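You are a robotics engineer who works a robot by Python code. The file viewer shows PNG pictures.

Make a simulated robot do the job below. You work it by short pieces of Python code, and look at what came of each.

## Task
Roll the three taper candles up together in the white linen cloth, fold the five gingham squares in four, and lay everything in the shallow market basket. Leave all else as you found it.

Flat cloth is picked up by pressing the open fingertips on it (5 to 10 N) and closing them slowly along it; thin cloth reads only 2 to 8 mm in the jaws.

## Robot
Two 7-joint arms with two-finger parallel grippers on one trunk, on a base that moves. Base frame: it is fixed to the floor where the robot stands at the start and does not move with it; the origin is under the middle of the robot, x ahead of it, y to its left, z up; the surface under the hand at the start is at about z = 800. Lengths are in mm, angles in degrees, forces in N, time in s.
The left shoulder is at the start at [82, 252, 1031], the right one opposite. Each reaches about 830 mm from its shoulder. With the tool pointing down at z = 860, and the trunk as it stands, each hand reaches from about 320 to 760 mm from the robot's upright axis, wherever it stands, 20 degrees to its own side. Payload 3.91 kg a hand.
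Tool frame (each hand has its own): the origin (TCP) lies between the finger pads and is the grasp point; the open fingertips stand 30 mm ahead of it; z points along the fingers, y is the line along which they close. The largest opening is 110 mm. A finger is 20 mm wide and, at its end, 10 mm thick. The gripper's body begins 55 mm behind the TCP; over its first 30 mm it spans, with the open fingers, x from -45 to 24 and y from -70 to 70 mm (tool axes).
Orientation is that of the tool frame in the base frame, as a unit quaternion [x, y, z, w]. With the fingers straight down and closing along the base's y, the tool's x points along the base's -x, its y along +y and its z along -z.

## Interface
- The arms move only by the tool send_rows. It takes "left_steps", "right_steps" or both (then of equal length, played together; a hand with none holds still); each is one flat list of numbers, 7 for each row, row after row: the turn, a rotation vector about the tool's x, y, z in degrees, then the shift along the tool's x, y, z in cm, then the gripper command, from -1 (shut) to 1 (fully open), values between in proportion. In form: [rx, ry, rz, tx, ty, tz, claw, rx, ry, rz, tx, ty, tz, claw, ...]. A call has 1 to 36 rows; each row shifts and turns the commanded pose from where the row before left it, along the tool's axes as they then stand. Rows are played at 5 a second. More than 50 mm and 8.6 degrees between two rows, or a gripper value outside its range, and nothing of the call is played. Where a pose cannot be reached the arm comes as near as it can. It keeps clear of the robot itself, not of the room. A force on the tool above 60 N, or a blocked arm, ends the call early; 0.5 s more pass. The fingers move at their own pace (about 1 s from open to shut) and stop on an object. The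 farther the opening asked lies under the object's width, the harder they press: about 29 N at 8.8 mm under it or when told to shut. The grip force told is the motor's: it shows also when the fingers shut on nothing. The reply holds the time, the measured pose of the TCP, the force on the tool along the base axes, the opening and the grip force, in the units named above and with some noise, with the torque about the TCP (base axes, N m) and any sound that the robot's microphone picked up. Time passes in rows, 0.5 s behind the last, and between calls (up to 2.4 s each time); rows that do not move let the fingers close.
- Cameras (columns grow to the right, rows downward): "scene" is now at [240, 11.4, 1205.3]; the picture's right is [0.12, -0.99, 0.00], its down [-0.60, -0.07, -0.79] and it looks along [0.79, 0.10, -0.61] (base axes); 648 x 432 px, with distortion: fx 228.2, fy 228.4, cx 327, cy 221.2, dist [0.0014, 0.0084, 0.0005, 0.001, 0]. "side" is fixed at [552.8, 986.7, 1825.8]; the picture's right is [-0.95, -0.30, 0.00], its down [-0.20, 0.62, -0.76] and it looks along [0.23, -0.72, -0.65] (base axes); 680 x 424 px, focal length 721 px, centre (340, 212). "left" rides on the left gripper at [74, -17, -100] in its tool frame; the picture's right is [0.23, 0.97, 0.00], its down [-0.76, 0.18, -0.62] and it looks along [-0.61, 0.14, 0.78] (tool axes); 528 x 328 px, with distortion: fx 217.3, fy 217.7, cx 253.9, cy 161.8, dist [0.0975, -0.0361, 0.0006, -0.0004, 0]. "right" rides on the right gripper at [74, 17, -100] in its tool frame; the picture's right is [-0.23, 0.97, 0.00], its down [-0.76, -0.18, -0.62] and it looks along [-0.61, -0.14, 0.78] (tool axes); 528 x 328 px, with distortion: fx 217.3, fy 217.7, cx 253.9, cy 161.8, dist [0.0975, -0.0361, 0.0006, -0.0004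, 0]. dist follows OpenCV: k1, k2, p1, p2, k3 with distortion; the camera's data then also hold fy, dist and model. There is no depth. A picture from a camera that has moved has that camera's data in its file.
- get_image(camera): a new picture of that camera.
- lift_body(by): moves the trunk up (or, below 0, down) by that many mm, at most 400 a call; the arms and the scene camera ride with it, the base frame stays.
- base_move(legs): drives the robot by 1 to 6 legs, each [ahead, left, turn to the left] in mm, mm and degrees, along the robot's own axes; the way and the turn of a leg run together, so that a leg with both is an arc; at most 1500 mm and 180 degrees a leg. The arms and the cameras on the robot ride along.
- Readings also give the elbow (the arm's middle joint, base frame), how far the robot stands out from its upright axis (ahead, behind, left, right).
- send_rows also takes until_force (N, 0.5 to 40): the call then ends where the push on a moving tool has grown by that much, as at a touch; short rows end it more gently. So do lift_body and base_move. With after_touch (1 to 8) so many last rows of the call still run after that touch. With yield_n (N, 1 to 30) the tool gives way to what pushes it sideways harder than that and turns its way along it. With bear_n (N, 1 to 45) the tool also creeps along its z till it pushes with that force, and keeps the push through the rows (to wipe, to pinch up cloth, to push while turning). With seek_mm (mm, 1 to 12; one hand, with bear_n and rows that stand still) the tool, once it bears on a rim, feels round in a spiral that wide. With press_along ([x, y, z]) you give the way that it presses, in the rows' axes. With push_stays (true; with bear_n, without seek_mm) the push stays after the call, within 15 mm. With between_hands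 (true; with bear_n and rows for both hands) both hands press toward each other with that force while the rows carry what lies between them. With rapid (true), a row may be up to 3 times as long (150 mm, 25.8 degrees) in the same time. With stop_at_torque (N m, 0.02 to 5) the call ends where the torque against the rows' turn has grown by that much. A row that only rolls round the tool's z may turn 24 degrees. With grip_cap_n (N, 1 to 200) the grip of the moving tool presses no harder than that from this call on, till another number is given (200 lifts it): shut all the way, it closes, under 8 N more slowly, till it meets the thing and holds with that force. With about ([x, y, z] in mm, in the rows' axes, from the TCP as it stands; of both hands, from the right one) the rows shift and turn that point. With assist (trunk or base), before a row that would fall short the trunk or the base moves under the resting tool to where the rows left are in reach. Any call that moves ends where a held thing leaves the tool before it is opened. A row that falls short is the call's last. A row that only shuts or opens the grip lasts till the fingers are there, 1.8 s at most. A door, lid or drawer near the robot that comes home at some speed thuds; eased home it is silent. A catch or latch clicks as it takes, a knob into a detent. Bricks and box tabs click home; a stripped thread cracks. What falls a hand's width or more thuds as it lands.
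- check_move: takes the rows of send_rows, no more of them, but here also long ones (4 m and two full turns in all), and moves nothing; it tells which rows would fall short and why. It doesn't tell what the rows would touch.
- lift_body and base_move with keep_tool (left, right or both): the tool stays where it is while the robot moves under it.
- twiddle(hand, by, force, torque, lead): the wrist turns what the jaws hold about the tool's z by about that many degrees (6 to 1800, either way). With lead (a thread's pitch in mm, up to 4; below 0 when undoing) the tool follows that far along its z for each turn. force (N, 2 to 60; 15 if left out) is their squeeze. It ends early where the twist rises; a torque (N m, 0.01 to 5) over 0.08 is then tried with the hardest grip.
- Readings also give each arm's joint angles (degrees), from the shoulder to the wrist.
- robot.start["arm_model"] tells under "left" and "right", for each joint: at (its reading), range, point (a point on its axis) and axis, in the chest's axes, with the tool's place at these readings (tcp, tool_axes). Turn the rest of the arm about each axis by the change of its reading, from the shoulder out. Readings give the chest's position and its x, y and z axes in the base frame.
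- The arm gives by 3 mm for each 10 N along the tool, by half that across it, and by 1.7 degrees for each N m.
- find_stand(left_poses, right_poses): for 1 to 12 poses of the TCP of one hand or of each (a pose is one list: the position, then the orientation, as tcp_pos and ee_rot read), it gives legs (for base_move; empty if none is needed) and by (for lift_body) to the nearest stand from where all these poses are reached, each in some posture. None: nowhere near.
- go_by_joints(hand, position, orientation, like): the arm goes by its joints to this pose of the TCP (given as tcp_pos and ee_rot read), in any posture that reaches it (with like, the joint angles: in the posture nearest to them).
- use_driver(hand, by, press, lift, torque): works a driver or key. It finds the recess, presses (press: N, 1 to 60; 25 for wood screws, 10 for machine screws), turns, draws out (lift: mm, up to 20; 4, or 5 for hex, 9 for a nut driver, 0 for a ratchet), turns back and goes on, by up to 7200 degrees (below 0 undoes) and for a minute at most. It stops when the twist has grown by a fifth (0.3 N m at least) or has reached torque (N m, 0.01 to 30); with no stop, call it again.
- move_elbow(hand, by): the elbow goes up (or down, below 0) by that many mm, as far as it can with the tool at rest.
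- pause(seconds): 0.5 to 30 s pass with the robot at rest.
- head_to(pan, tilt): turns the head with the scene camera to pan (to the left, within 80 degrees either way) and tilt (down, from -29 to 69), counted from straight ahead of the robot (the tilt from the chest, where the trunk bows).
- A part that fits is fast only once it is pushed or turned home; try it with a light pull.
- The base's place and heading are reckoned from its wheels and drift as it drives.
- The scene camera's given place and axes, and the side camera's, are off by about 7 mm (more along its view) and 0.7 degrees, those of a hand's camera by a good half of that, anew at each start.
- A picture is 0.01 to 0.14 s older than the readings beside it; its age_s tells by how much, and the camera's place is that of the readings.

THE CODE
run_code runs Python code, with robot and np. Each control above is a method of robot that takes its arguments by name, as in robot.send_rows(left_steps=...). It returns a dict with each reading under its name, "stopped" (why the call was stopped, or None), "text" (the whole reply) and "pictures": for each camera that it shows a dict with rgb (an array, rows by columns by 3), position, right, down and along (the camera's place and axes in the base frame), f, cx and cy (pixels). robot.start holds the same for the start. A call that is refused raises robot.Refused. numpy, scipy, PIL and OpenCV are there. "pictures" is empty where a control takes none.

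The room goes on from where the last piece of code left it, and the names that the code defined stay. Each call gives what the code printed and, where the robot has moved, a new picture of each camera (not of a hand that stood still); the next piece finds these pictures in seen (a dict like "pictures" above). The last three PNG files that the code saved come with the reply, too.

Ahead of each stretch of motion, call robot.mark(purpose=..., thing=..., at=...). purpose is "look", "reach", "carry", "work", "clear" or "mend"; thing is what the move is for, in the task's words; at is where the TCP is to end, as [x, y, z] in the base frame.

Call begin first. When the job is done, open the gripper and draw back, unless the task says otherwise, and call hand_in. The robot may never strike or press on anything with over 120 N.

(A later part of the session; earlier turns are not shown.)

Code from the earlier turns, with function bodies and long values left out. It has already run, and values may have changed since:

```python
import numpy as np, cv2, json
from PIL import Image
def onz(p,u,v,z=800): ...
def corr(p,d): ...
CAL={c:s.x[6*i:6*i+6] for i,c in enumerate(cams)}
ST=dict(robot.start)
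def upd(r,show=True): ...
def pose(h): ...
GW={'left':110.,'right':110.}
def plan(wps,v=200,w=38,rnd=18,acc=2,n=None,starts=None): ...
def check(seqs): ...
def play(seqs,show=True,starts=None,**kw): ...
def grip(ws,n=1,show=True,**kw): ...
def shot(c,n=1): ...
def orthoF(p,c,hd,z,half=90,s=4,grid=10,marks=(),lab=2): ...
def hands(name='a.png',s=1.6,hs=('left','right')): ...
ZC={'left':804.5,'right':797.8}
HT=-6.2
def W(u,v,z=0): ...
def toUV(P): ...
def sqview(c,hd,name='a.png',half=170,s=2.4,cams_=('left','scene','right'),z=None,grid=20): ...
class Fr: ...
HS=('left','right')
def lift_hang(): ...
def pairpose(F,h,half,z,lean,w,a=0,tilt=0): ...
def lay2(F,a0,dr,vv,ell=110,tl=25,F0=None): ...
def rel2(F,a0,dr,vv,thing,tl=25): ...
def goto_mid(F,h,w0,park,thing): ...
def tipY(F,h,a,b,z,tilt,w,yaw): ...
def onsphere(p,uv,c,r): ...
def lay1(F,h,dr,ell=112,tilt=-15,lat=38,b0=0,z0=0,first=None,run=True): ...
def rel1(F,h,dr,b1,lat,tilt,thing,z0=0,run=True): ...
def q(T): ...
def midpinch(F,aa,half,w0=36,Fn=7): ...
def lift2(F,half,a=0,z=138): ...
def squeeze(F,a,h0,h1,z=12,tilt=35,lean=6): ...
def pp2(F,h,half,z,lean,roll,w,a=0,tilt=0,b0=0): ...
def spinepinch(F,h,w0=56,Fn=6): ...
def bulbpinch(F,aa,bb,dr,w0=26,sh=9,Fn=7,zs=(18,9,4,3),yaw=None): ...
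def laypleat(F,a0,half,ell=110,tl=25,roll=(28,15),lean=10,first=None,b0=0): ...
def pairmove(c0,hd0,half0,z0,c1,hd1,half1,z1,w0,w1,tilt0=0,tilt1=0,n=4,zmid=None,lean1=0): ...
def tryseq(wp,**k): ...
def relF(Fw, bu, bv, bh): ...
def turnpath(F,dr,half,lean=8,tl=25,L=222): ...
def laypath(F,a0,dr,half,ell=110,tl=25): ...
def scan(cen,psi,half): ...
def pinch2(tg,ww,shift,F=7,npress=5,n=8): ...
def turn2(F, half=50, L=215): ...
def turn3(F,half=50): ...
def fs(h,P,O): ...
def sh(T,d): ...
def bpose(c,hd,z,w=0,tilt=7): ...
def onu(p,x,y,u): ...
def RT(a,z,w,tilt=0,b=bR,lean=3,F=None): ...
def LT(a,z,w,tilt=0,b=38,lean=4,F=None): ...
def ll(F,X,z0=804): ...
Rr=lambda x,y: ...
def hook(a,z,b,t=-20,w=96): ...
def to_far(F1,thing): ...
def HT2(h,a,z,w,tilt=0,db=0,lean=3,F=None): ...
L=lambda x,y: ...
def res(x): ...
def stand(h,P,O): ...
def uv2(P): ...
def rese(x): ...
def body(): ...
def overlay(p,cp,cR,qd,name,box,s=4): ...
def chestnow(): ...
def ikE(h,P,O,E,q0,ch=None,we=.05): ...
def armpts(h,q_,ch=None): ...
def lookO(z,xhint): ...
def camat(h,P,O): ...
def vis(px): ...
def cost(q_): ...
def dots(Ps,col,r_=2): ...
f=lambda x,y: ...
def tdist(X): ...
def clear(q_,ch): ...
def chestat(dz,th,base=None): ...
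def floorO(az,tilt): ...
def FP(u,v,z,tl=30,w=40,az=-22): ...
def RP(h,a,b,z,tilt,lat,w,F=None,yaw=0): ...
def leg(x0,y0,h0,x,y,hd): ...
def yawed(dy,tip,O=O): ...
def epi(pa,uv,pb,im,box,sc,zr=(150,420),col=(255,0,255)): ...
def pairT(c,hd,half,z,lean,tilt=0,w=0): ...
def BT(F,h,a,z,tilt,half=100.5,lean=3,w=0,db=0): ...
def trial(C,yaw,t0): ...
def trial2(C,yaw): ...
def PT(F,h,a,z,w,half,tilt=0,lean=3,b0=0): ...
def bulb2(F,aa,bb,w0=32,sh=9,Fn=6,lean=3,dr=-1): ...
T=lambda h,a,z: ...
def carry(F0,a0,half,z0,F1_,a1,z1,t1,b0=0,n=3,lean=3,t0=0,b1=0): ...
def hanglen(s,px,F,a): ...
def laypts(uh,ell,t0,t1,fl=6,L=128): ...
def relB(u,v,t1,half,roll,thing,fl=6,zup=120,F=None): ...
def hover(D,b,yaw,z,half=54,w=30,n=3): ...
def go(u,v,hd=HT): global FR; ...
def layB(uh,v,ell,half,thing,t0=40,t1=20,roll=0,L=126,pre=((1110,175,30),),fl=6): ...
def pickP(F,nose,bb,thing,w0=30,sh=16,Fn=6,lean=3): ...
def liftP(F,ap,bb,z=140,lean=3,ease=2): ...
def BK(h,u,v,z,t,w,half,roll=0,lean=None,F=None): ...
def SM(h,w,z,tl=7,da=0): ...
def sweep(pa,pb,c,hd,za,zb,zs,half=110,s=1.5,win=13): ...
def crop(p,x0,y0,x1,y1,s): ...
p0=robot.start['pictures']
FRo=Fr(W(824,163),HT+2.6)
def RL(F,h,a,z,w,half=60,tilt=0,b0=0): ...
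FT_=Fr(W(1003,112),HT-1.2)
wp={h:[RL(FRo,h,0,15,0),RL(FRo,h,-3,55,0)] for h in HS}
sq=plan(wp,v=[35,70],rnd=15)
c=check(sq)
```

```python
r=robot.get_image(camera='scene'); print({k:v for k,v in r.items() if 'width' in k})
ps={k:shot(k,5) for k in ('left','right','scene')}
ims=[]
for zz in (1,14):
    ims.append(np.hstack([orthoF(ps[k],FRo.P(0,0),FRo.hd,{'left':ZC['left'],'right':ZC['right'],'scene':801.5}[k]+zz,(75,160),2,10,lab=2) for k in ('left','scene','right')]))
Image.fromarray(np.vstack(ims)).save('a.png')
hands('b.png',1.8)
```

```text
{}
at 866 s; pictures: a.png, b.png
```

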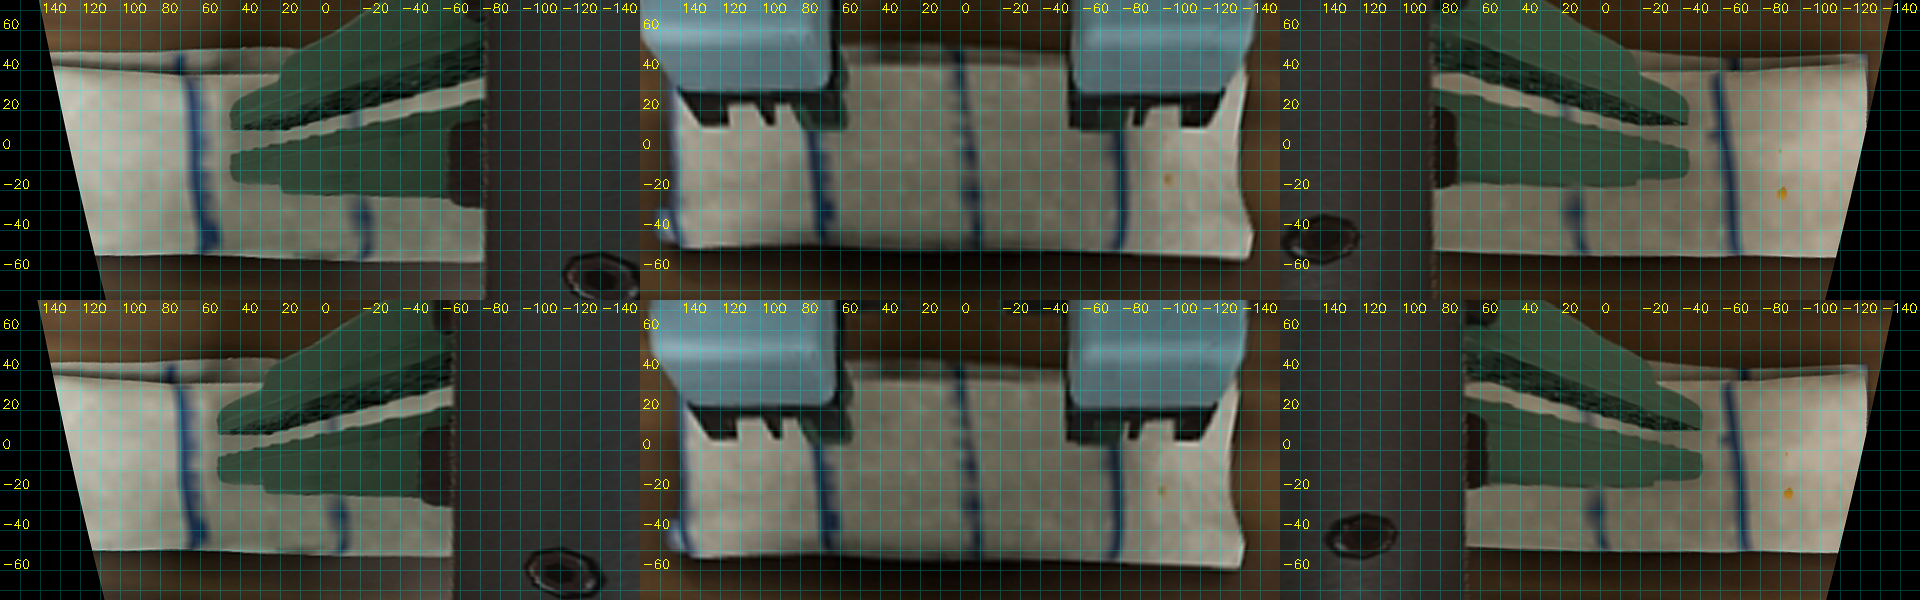

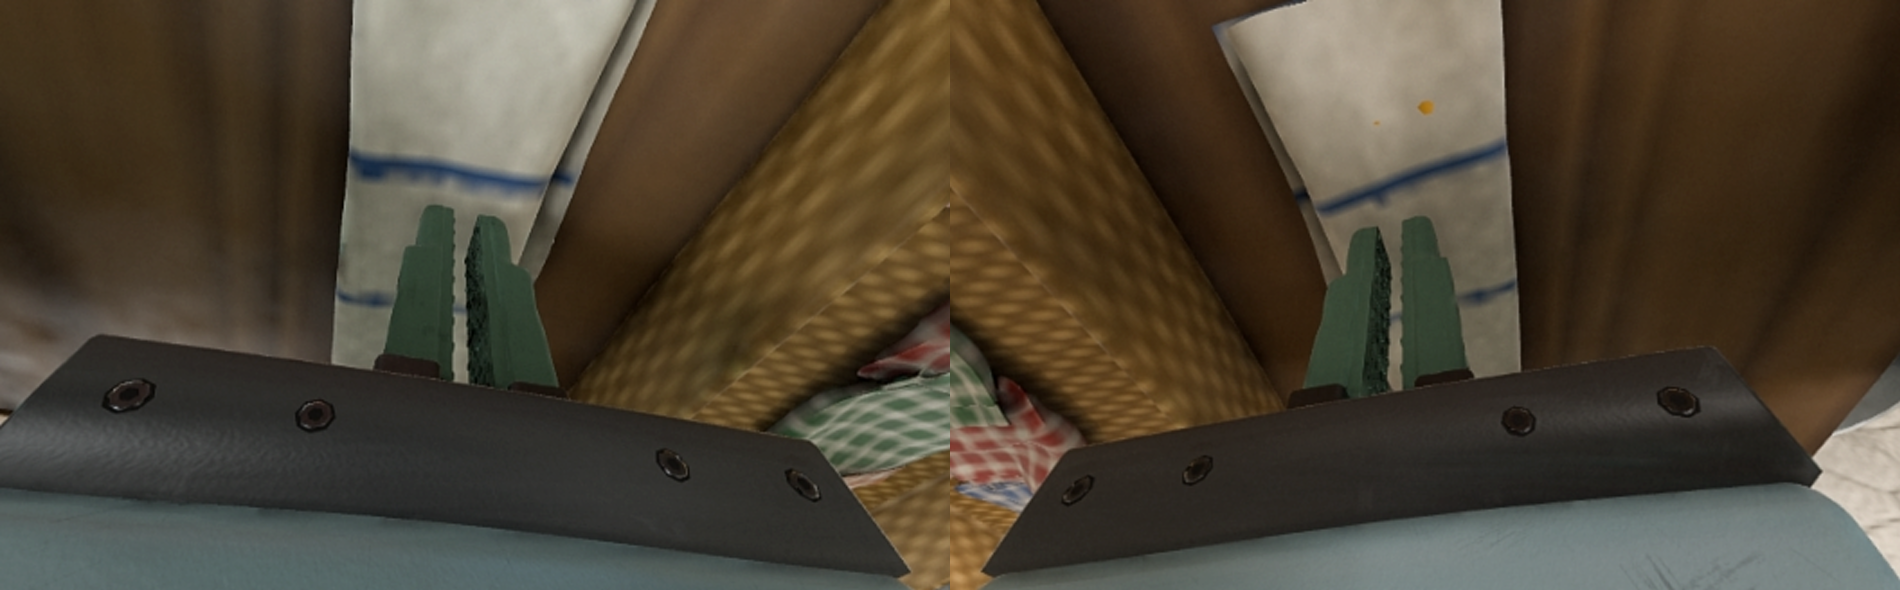

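```python
robot.mark(purpose='mend',thing='linen roll with the candles, grip anew',at=RL(FRo,'right',-8,24,110)[0].round().tolist())
r=grip({'left':100,'right':100},n=1,grip_cap_n=200)
ps={k:shot(k,8) for k in ('left','right','scene','side')}
Image.fromarray(np.vstack([np.hstack([orthoF(ps[k],FRo.P(-8,0),FRo.hd,ZC[k]+zz,(60,150),3.2,10,lab=1) for k in HS]) for zz in (14,24)])).save('a.png')
Image.fromarray(np.hstack([cv2.resize(np.clip((ps[h]['rgb'][:230,130:380].astype(float)-60)*2.0,0,255).astype(np.uint8),None,fx=3.8,fy=3.8,interpolation=cv2.INTER_CUBIC) for h in HS])).save('b.png')
# linen size at the start
for k,pts in (('side',[(1474,358),(1720,433),(1655,606),(1378,505)]),):
    p=corr(dict(p0[k]),CAL[k]); X=[onz(p,((x-972)*424/648,y*424/648),802) for x,y in pts]; print([round(float(np.linalg.norm(X[i]-X[(i+1)%4]))) for i in range(4)])
```

```text
t=866.7 stop=None
  l [837.8, 132.8, 885.5] w=100.2 gf=0.1 F=[-0.7, 0.3, -0.6] T=[-0.05, -0.11, -0.01]
  r [830.7, 14.0, 877.9] w=99.5 gf=0.0 F=[-0.2, -0.1, 0.2] T=[0.03, -0.02, -0.01]
  left_mean force: [-0.69, 0.31, -0.35]
  right_mean force: [-0.15, -0.16, 0.18]
  left joints allow a turn about the tool's z of: [170.0, -170.0]
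  right joints allow a turn about the tool's z of: [170.0, -170.0]
  stops so far: 2
Traceback (most recent call last):
  File "code306", line 8, in <module>
    p=corr(dict(p0[k]),CAL[k]); X=[onz(p,((x-972)*424/648,y*424/648),802) for x,y in pts]; print([round(float(np.linalg.norm(X[i]-X[(i+1)%4]))) for i in range(4)])
                                   ~~~^^^^^^^^^^^^^^^^^^^^^^^^^^^^^^^^^^^
  File "code2", line 13, in onz
    o,d=ray(p,u,v); return o+d*(z-o[2])/d[2]
        ~~~^^^^^^^
  File "code2", line 10, in ray
    x=cv2.undistortPointsIter(np.array([[[u,v]]],float),K,D,None,None,(cv2.TERM_CRITERIA_COUNT|cv2.TERM_CRITERIA_EPS,100,1e-9))[0,0]
                              ~~~~~~~~^^^^^^^^^^^^^^^^^
ValueError: setting an array element with a sequence. The requested array has an inhomogeneous shape after 3 dimensions. The detected shape was (1, 1, 2) + inhomogeneous part.
at 867 s; pictures: scene, right, left, side, a.png, b.png
```

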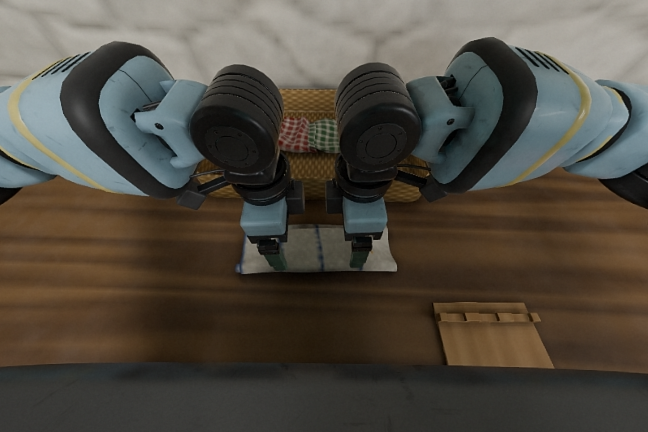

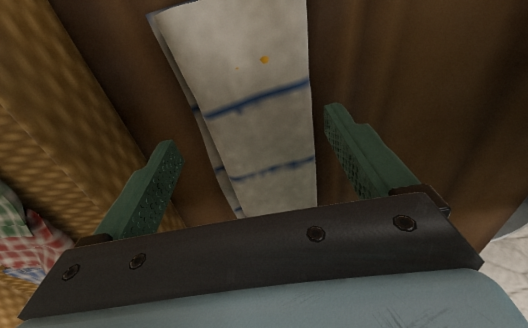

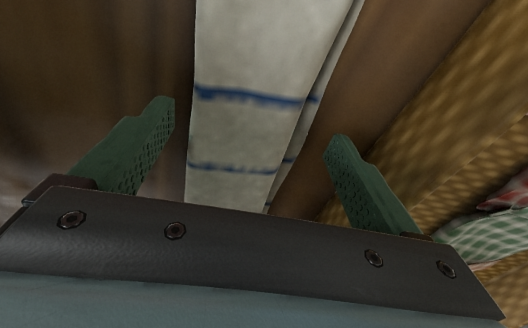

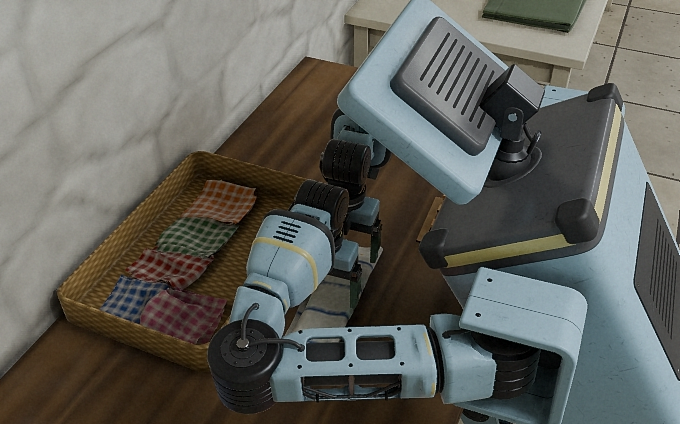

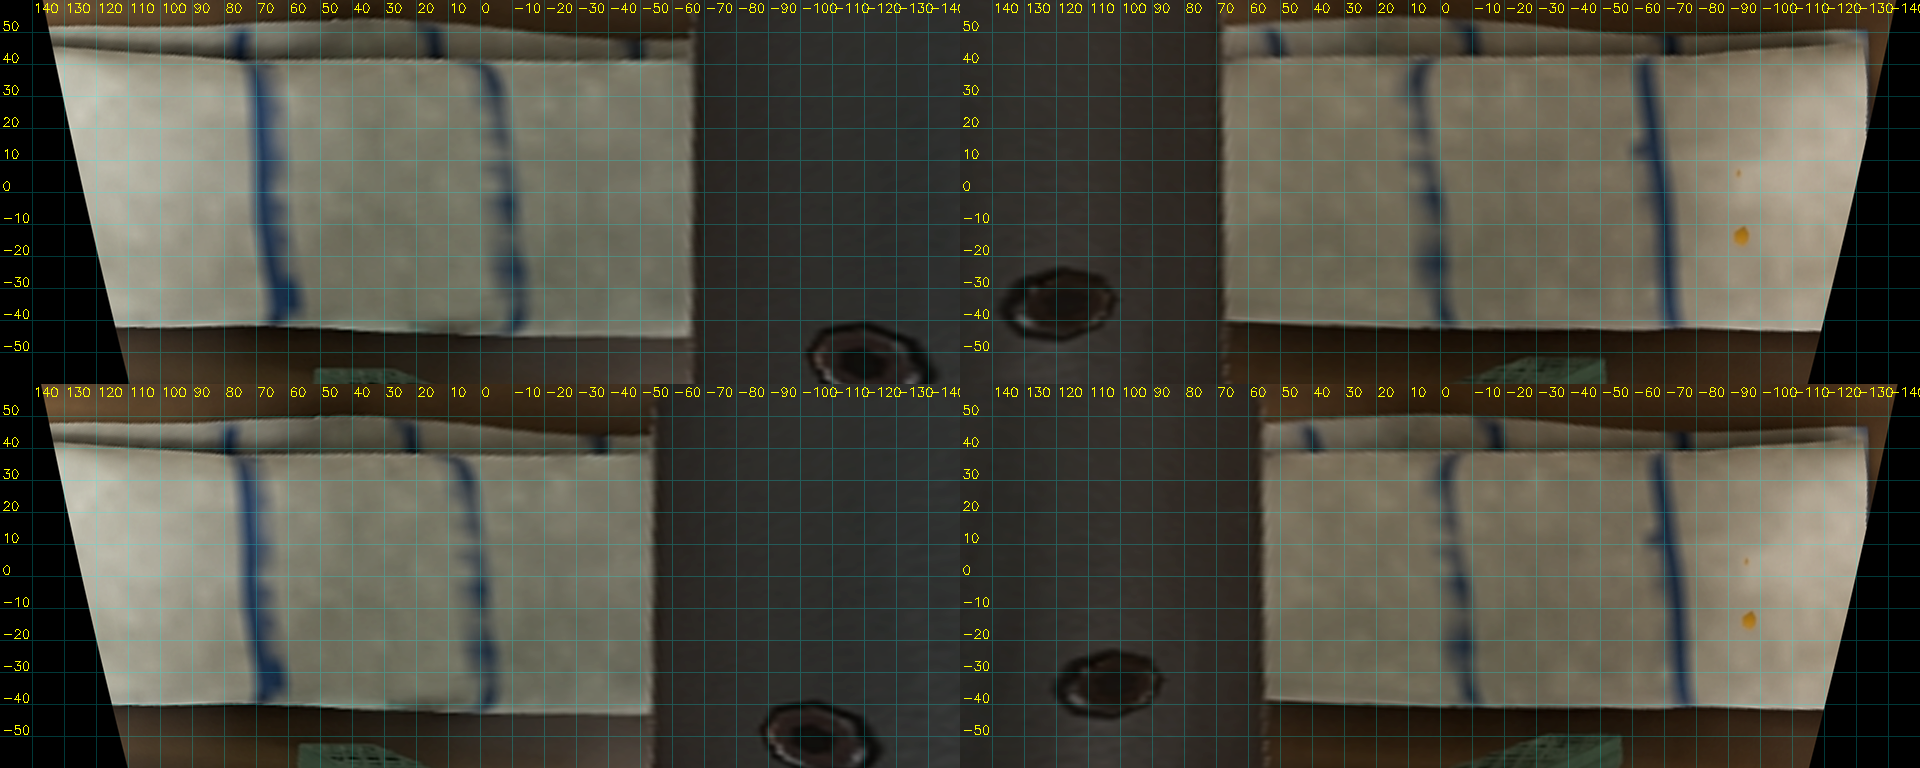

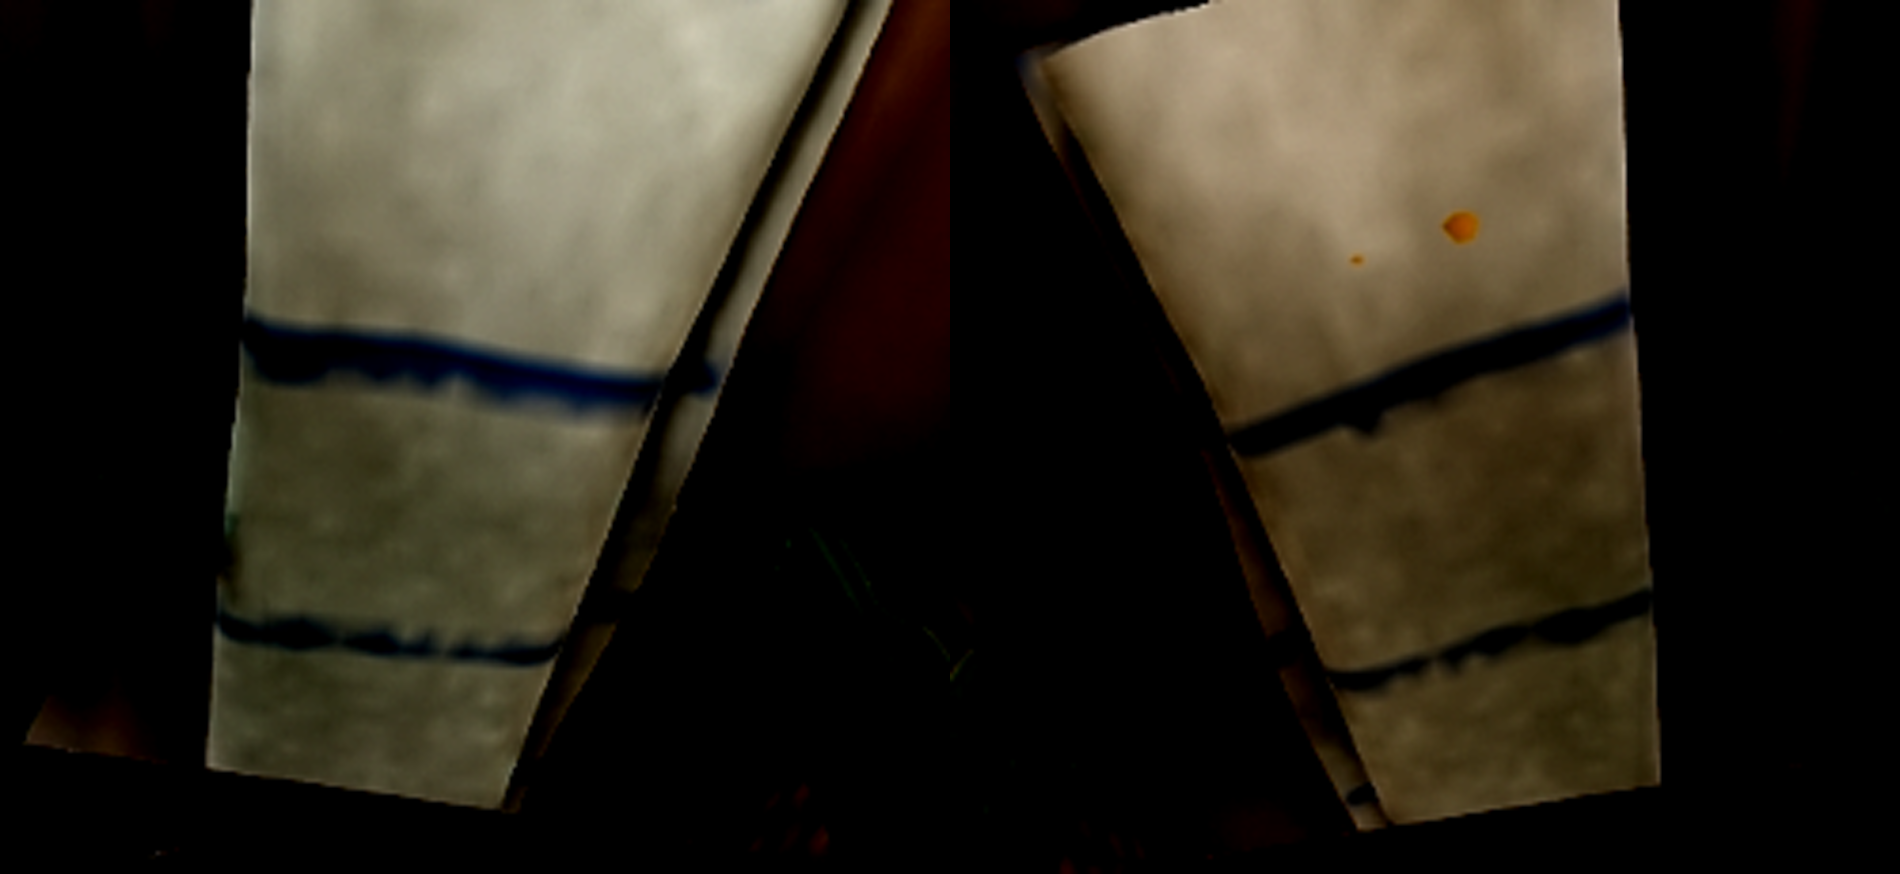

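```python
p=corr(dict(p0['side']),CAL['side']); pts=[(1474,358),(1720,433),(1655,606),(1378,505)]
X=[onz(p,(x-972)*424/648,y*424/648,802) for x,y in pts]; print([round(float(np.linalg.norm(X[i]-X[(i+1)%4]))) for i in range(4)])
for a_,b_ in (((1618,295),(1772,330)),((1607,318),(1766,354)),((1597,341),(1759,379))):
    A_=onz(p,(a_[0]-972)*424/648,a_[1]*424/648,830);B_=onz(p,(b_[0]-972)*424/648,b_[1]*424/648,830); print(np.linalg.norm(A_-B_).round())
Image.fromarray(np.hstack([crop(ps['scene'],225,205,415,290,6),crop(ps['side'],270,230,400,357,4)[:510][:508].repeat(1,0) if False else cv2.resize(crop(ps['side'],270,230,400,357,4),(520,510))])).save('a.png')
```

```text
[344, 281, 344, 280]
217.0
219.0
218.0
at 867 s; pictures: a.png
```

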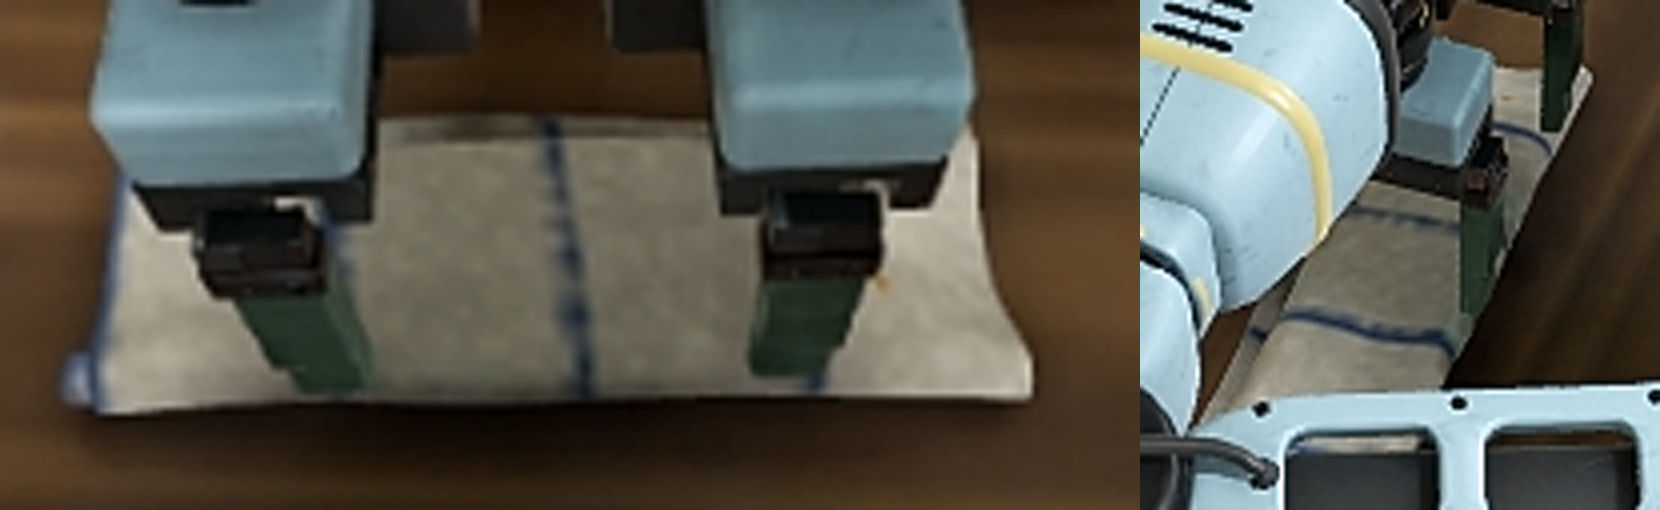

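```python
def NP(h,af,zf,w,t=18,F=None,half=60,b0=10):
    F=F or FRo; return pp2(F,h,half,zf-w/2*np.sin(np.radians(t)),0,0,w,a=af-w/2*np.cos(np.radians(t)),tilt=t,b0=b0)
wp={h:[NP(h,-8,52,56,16),NP(h,-11,34,50),NP(h,-11,24,50)] for h in HS}
sq=plan(wp,v=[90,70,40],rnd=12); c=check(sq); print(c[:400],len(sq['left']))
if 'every row' in c:
    robot.mark(purpose='mend',thing='linen roll with the candles, pinch its double fold',at=NP('right',-20,24,0)[0].round().tolist())
    play(sq)
    hands('a.png',1.8)
```

```text
every row is in reach 7
t=868.5 stop=None
  l [797.3, 145.7, 849.4] w=50.4 gf=0.1 F=[-0.6, 0.3, -0.3] T=[-0.04, -0.1, -0.02]
  r [789.8, 25.9, 842.3] w=50.7 gf=0.0 F=[-0.3, -0.2, 0.3] T=[0.05, -0.02, 0.01]
  left joints allow a turn about the tool's z of: [200.0, -160.0]
  right joints allow a turn about the tool's z of: [160.0, -200.0]
  stops so far: 2
at 869 s; pictures: scene, right, left, side, a.png
```

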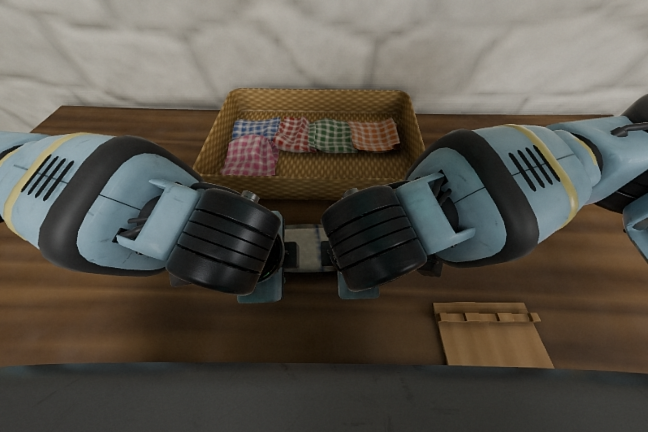

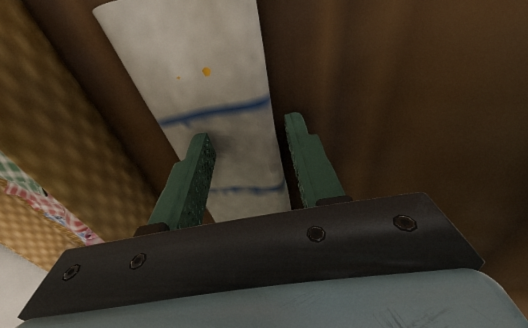

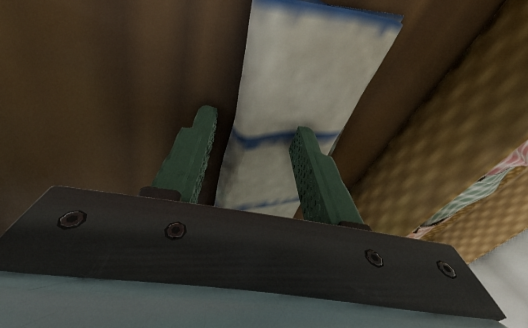

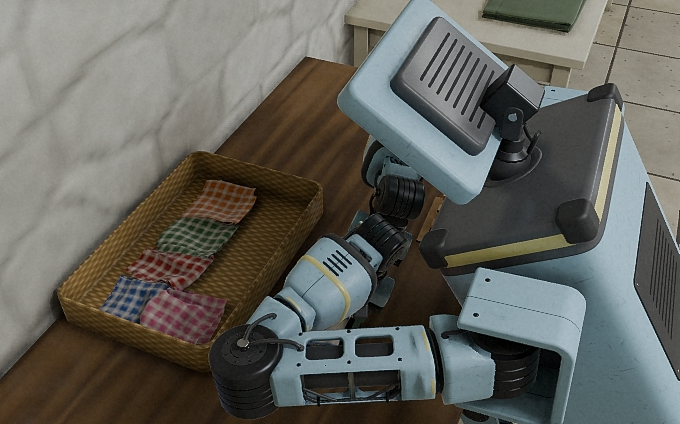

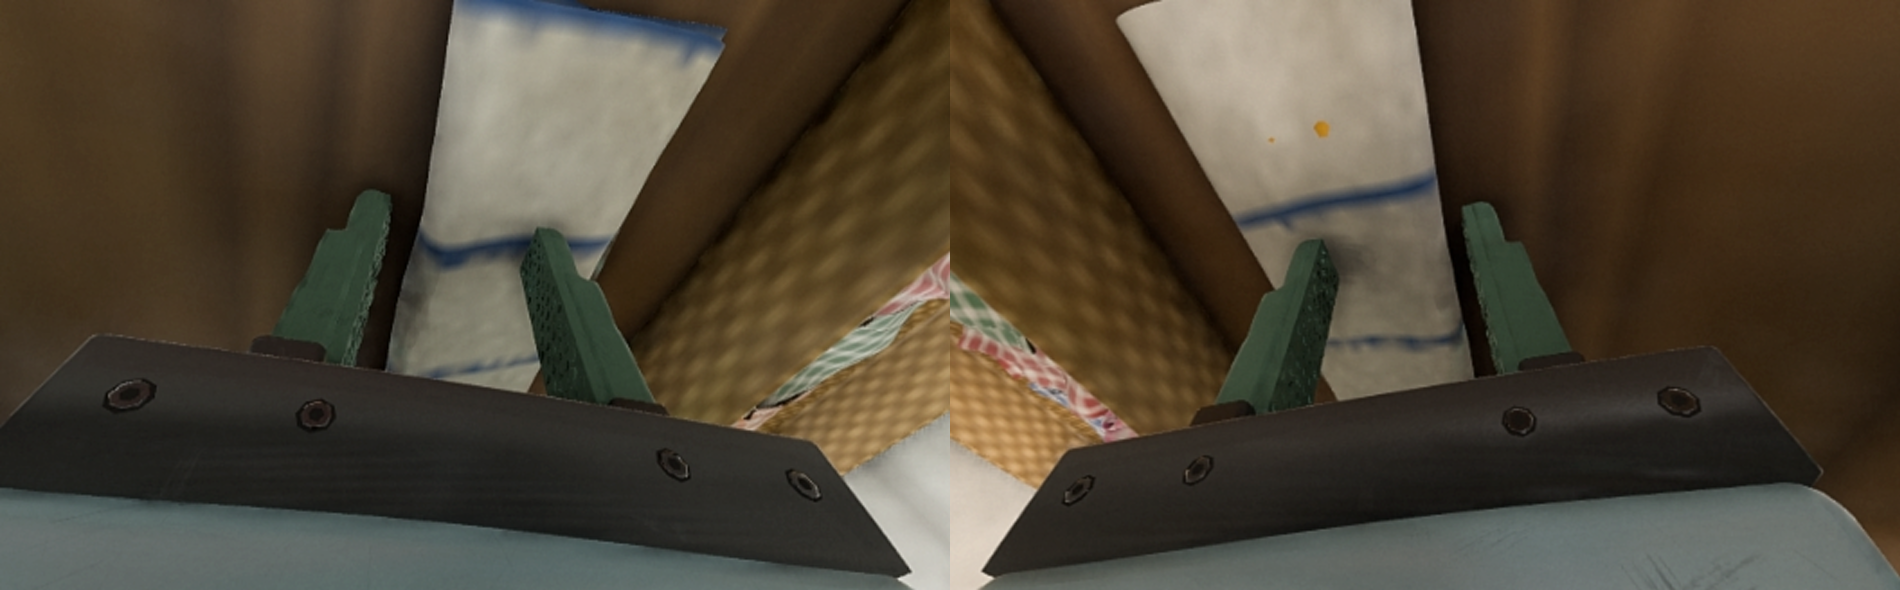

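```python
st_={h:NP(h,-11,24,50)[:2] for h in HS}
sq={h:[NP(h,-11,24,50)]*4+[NP(h,-11,24,w) for w in (46,42,38,34,30,26)] for h in HS}
r=play(sq,starts=st_,bear_n=3,grip_cap_n=200)
def tipinfo():
    for h in HS:
        P,O=pose(h); w=ST[h+'_gripper_width']; c=P+O[:,2]*30; y=O[:,1]*np.sign(O[:,1]@FRo.eu)
        o=FRo.P(0,0)
        print(h,'w',w,[ (round(float((c+s*y*w/2-o)@FRo.eu),1),round(float((c+s*y*w/2)[2]-ZC[h]),1)) for s in(-1,1)],ST[h+'_wrist_force'],ST[h+'_finger_force'])
tipinfo(); hands('a.png',1.8)
```

```text
t=870.9 stop=None
  l [809.3, 144.6, 849.2] w=26.2 gf=0.4 F=[-1.5, 0.2, 1.3] T=[0.01, -0.12, -0.01]
  r [802.0, 25.2, 842.2] w=25.9 gf=0.6 F=[-1.3, 0.2, 1.5] T=[0.0, -0.08, -0.02]
  left joints allow a turn about the tool's z of: [200.0, -160.0]
  right joints allow a turn about the tool's z of: [160.0, -200.0]
  stops so far: 2
left w 26.2 [(-35.1, 12.0), (-10.2, 20.1)] [-1.5, 0.2, 1.3] 0.4
right w 25.9 [(-34.6, 11.8), (-10.0, 19.9)] [-1.3, 0.2, 1.5] 0.6
at 871 s; pictures: scene, right, left, side, a.png
```

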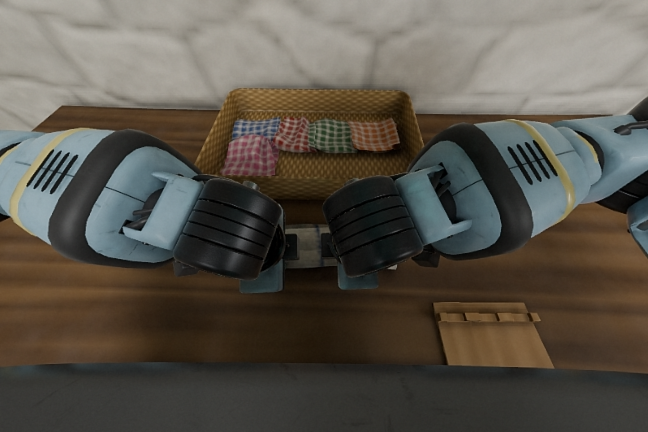

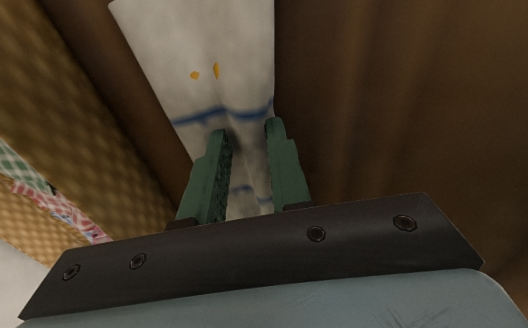

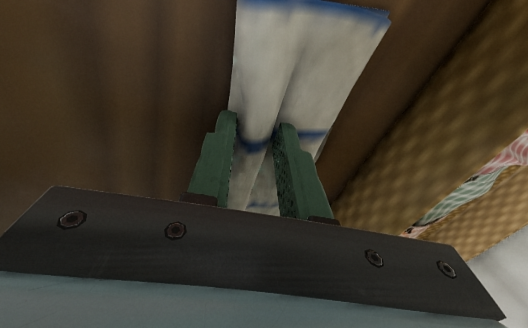

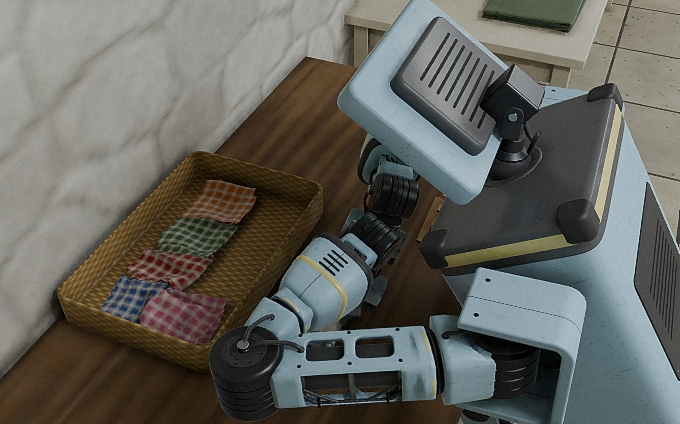

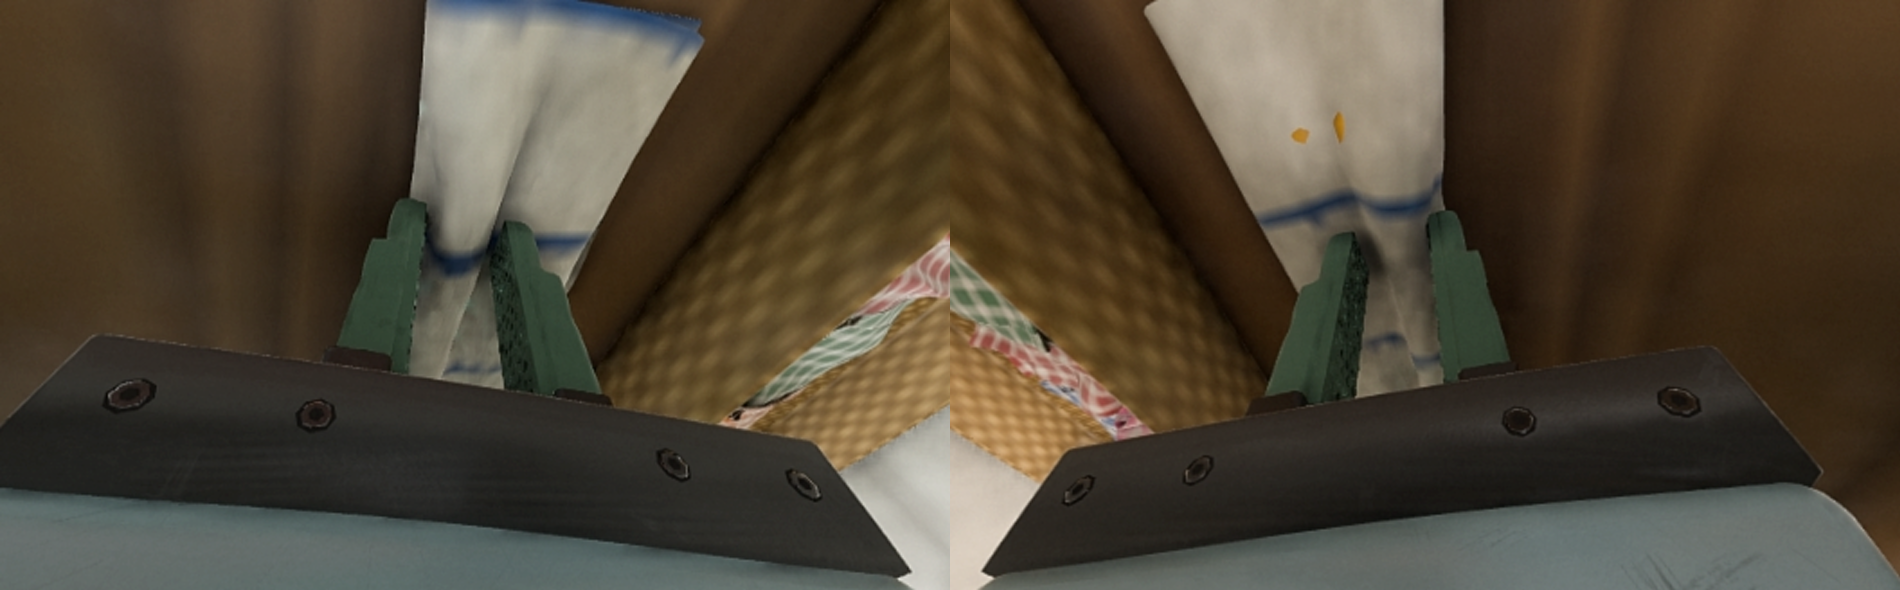

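```python
pts=[(-12,22,22),(-14.3,23,18),(-16,23.8,14),(-17.7,24.2,10),(-19.3,24.4,5),(-21,24.4,0),(-21,24.4,0),(-21,24.4,0)]
sq={h:[NP(h,*p) for p in pts] for h in HS}
r=play(sq,bear_n=4,grip_cap_n=200)
tipinfo(); hands('a.png',1.8)
```

```text
t=872.8 stop=None
  l [812.8, 144.9, 852.5] w=2.6 gf=29.1 F=[-2.1, 0.3, 2.6] T=[0.0, -0.13, -0.02]
  r [805.4, 25.2, 847.6] w=6.6 gf=6.6 F=[-0.8, 0.3, 1.5] T=[0.0, -0.05, 0.0]
  left_mean force: [-1.55, 0.02, 0.12]
  right_mean force: [-0.98, 0.1, 1.62]
  left joints allow a turn about the tool's z of: [200.0, -160.0]
  right joints allow a turn about the tool's z of: [160.0, -200.0]
  stops so far: 2
left w 2.6 [(-20.3, 19.0), (-17.9, 19.8)] [-2.1, 0.3, 2.6] 29.1
right w 6.6 [(-22.4, 20.1), (-16.1, 22.1)] [-0.8, 0.3, 1.5] 6.6
at 873 s; pictures: scene, right, left, side, a.png
```

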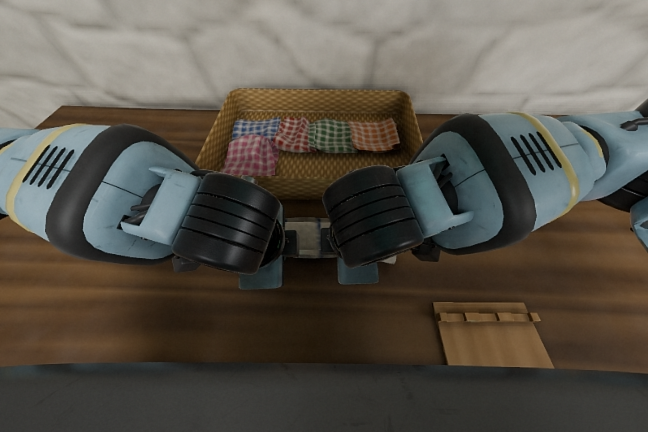

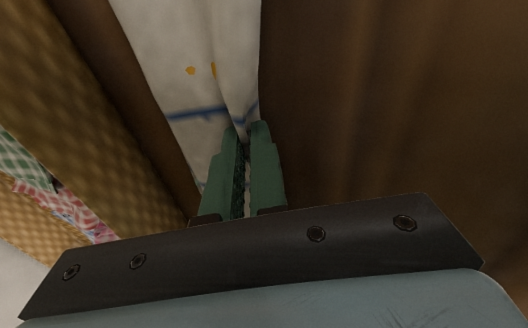

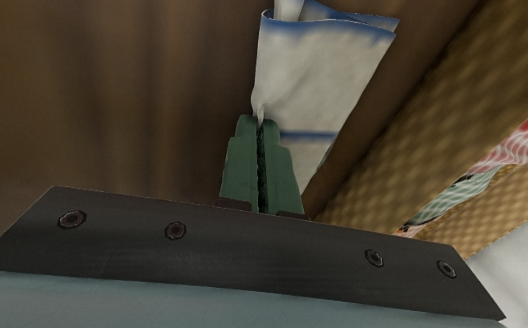

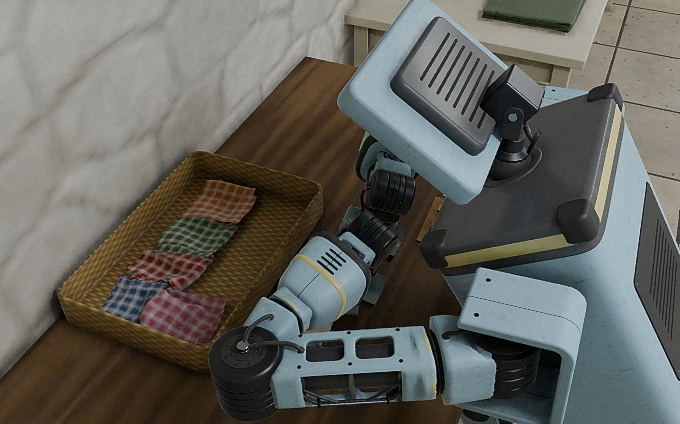

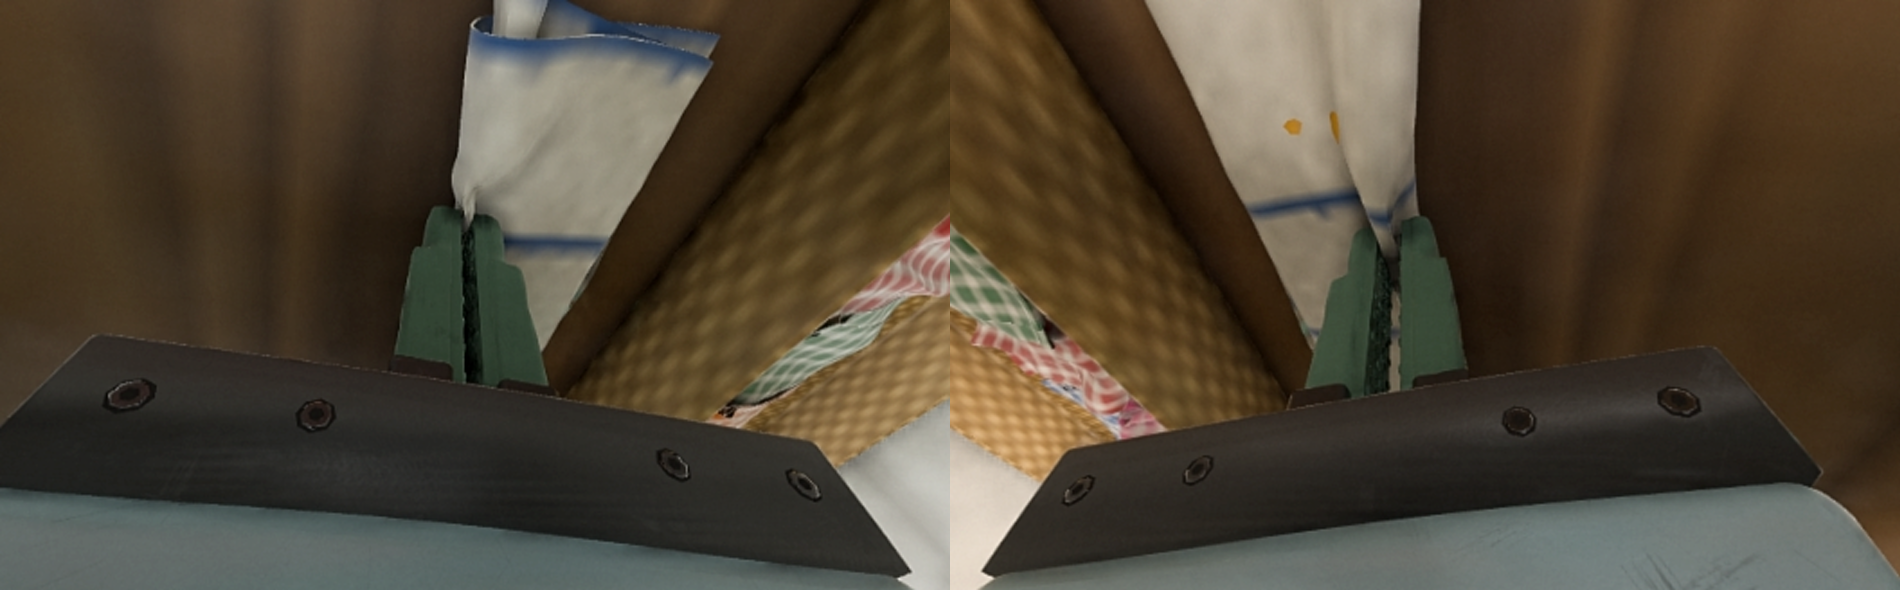

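```python
r=grip({'left':0,'right':0},n=2); tipinfo()
pl=shot('left',8); pr=shot('right',8)
Image.fromarray(np.hstack([crop(pl,220,0,420,170,4.8),crop(pr,110,0,310,170,4.8)])).save('a.png')
```

```text
t=873.2 stop=None
  l [812.8, 144.9, 852.5] w=2.6 gf=28.7 F=[-2.0, 0.0, 2.3] T=[0.0, -0.14, -0.02]
  r [805.4, 25.2, 847.6] w=6.7 gf=7.6 F=[-1.0, 0.3, 2.3] T=[0.01, -0.06, 0.0]
  left_mean force: [-1.91, 0.06, 2.11]
  right_mean force: [-0.94, 0.28, 2.24]
  left joints allow a turn about the tool's z of: [200.0, -160.0]
  right joints allow a turn about the tool's z of: [160.0, -200.0]
  stops so far: 2
left w 2.6 [(-20.3, 19.0), (-17.9, 19.8)] [-2.0, 0.0, 2.3] 28.7
right w 6.7 [(-22.4, 20.1), (-16.0, 22.1)] [-1.0, 0.3, 2.3] 7.6
at 873 s; pictures: scene, side, a.png
```

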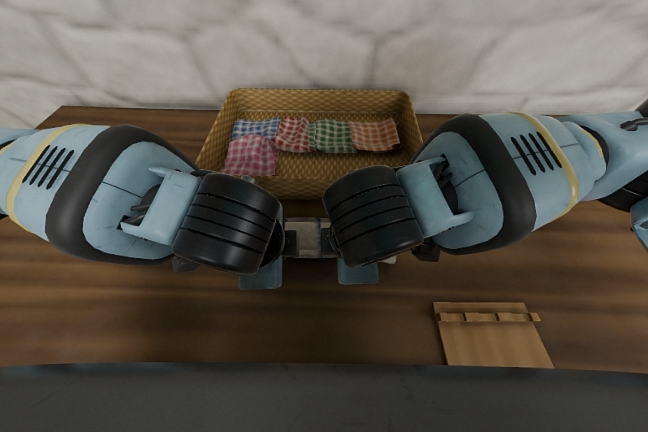

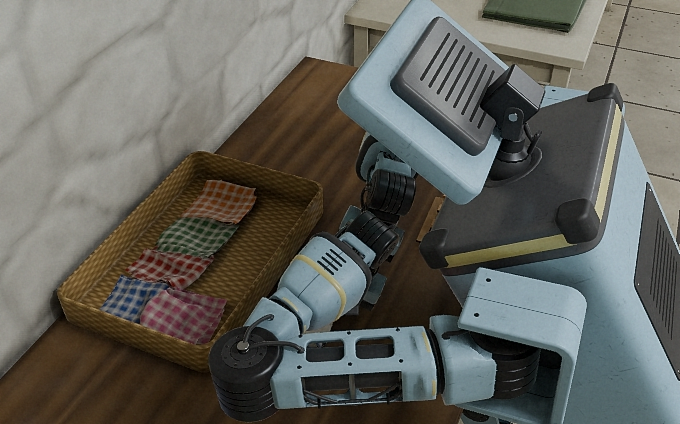

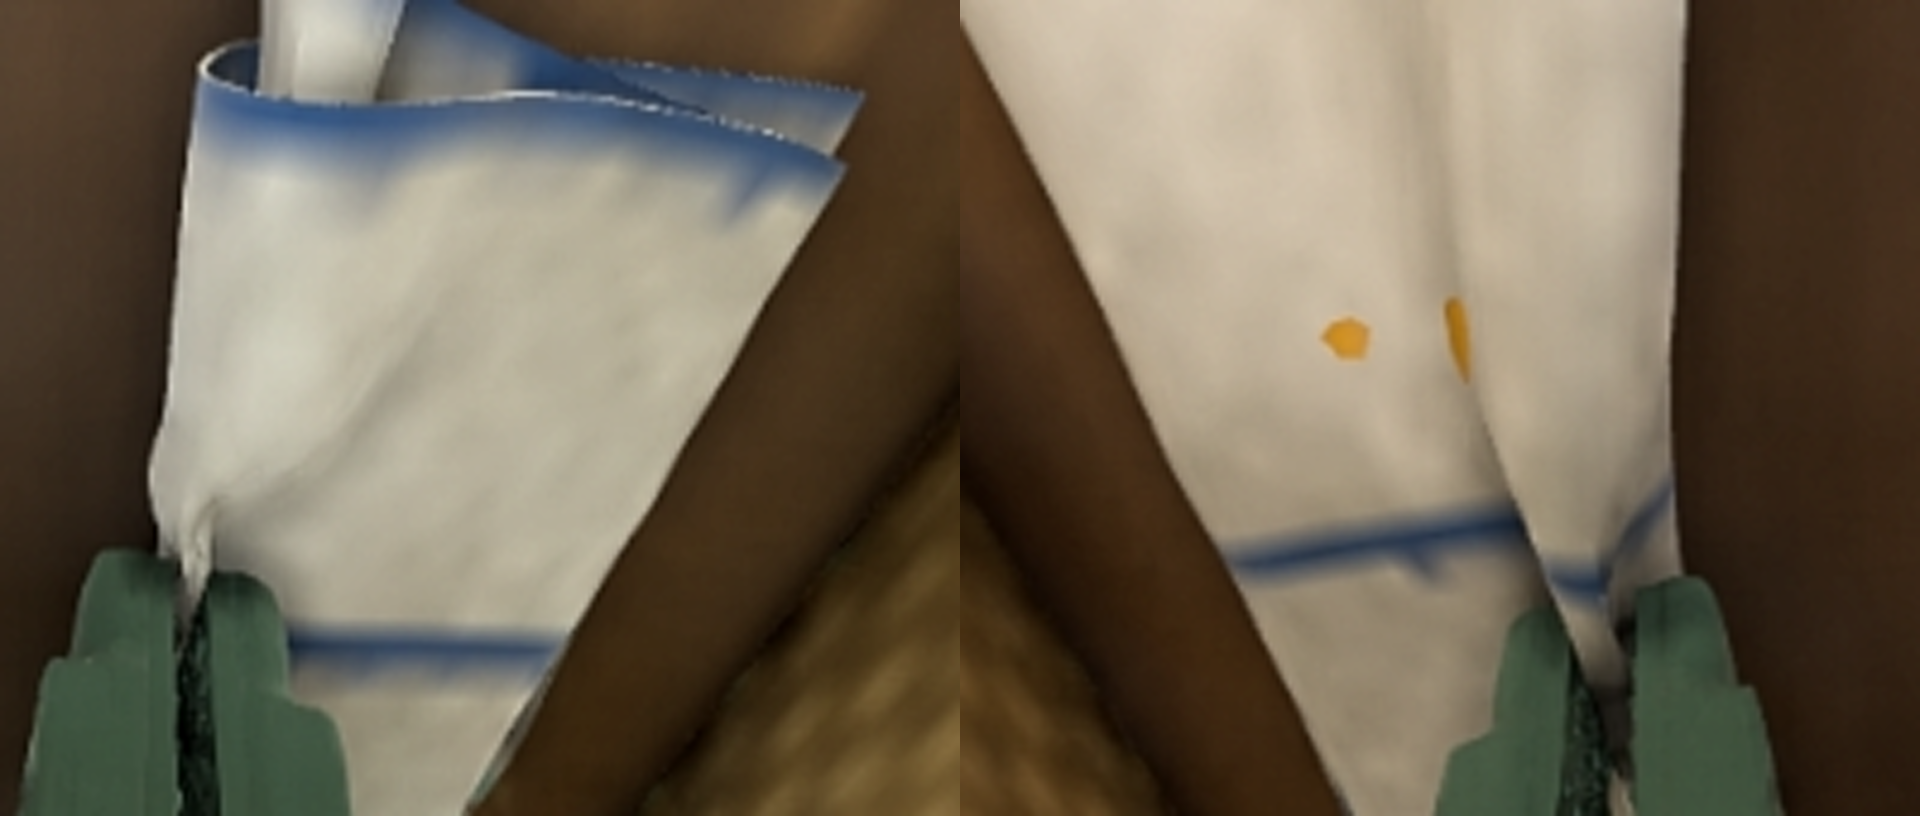

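```python
r=upd(robot.pause(seconds=1.5)); tipinfo()
```

```text
t=874.7 stop=None
  l [812.7, 144.9, 852.5] w=2.6 gf=29.2 F=[-1.9, 0.1, 2.3] T=[-0.01, -0.14, -0.03]
  r [805.4, 25.2, 847.6] w=6.7 gf=8.2 F=[-0.9, 0.3, 2.4] T=[0.01, -0.06, 0.0]
  left_mean force: [-1.94, 0.04, 2.19]
  right_mean force: [-0.84, 0.31, 2.24]
  stops so far: 2
left w 2.6 [(-20.4, 19.0), (-18.0, 19.8)] [-1.9, 0.1, 2.3] 29.2
right w 6.7 [(-22.4, 20.1), (-16.0, 22.1)] [-0.9, 0.3, 2.4] 8.2
at 875 s; pictures: scene, side
```

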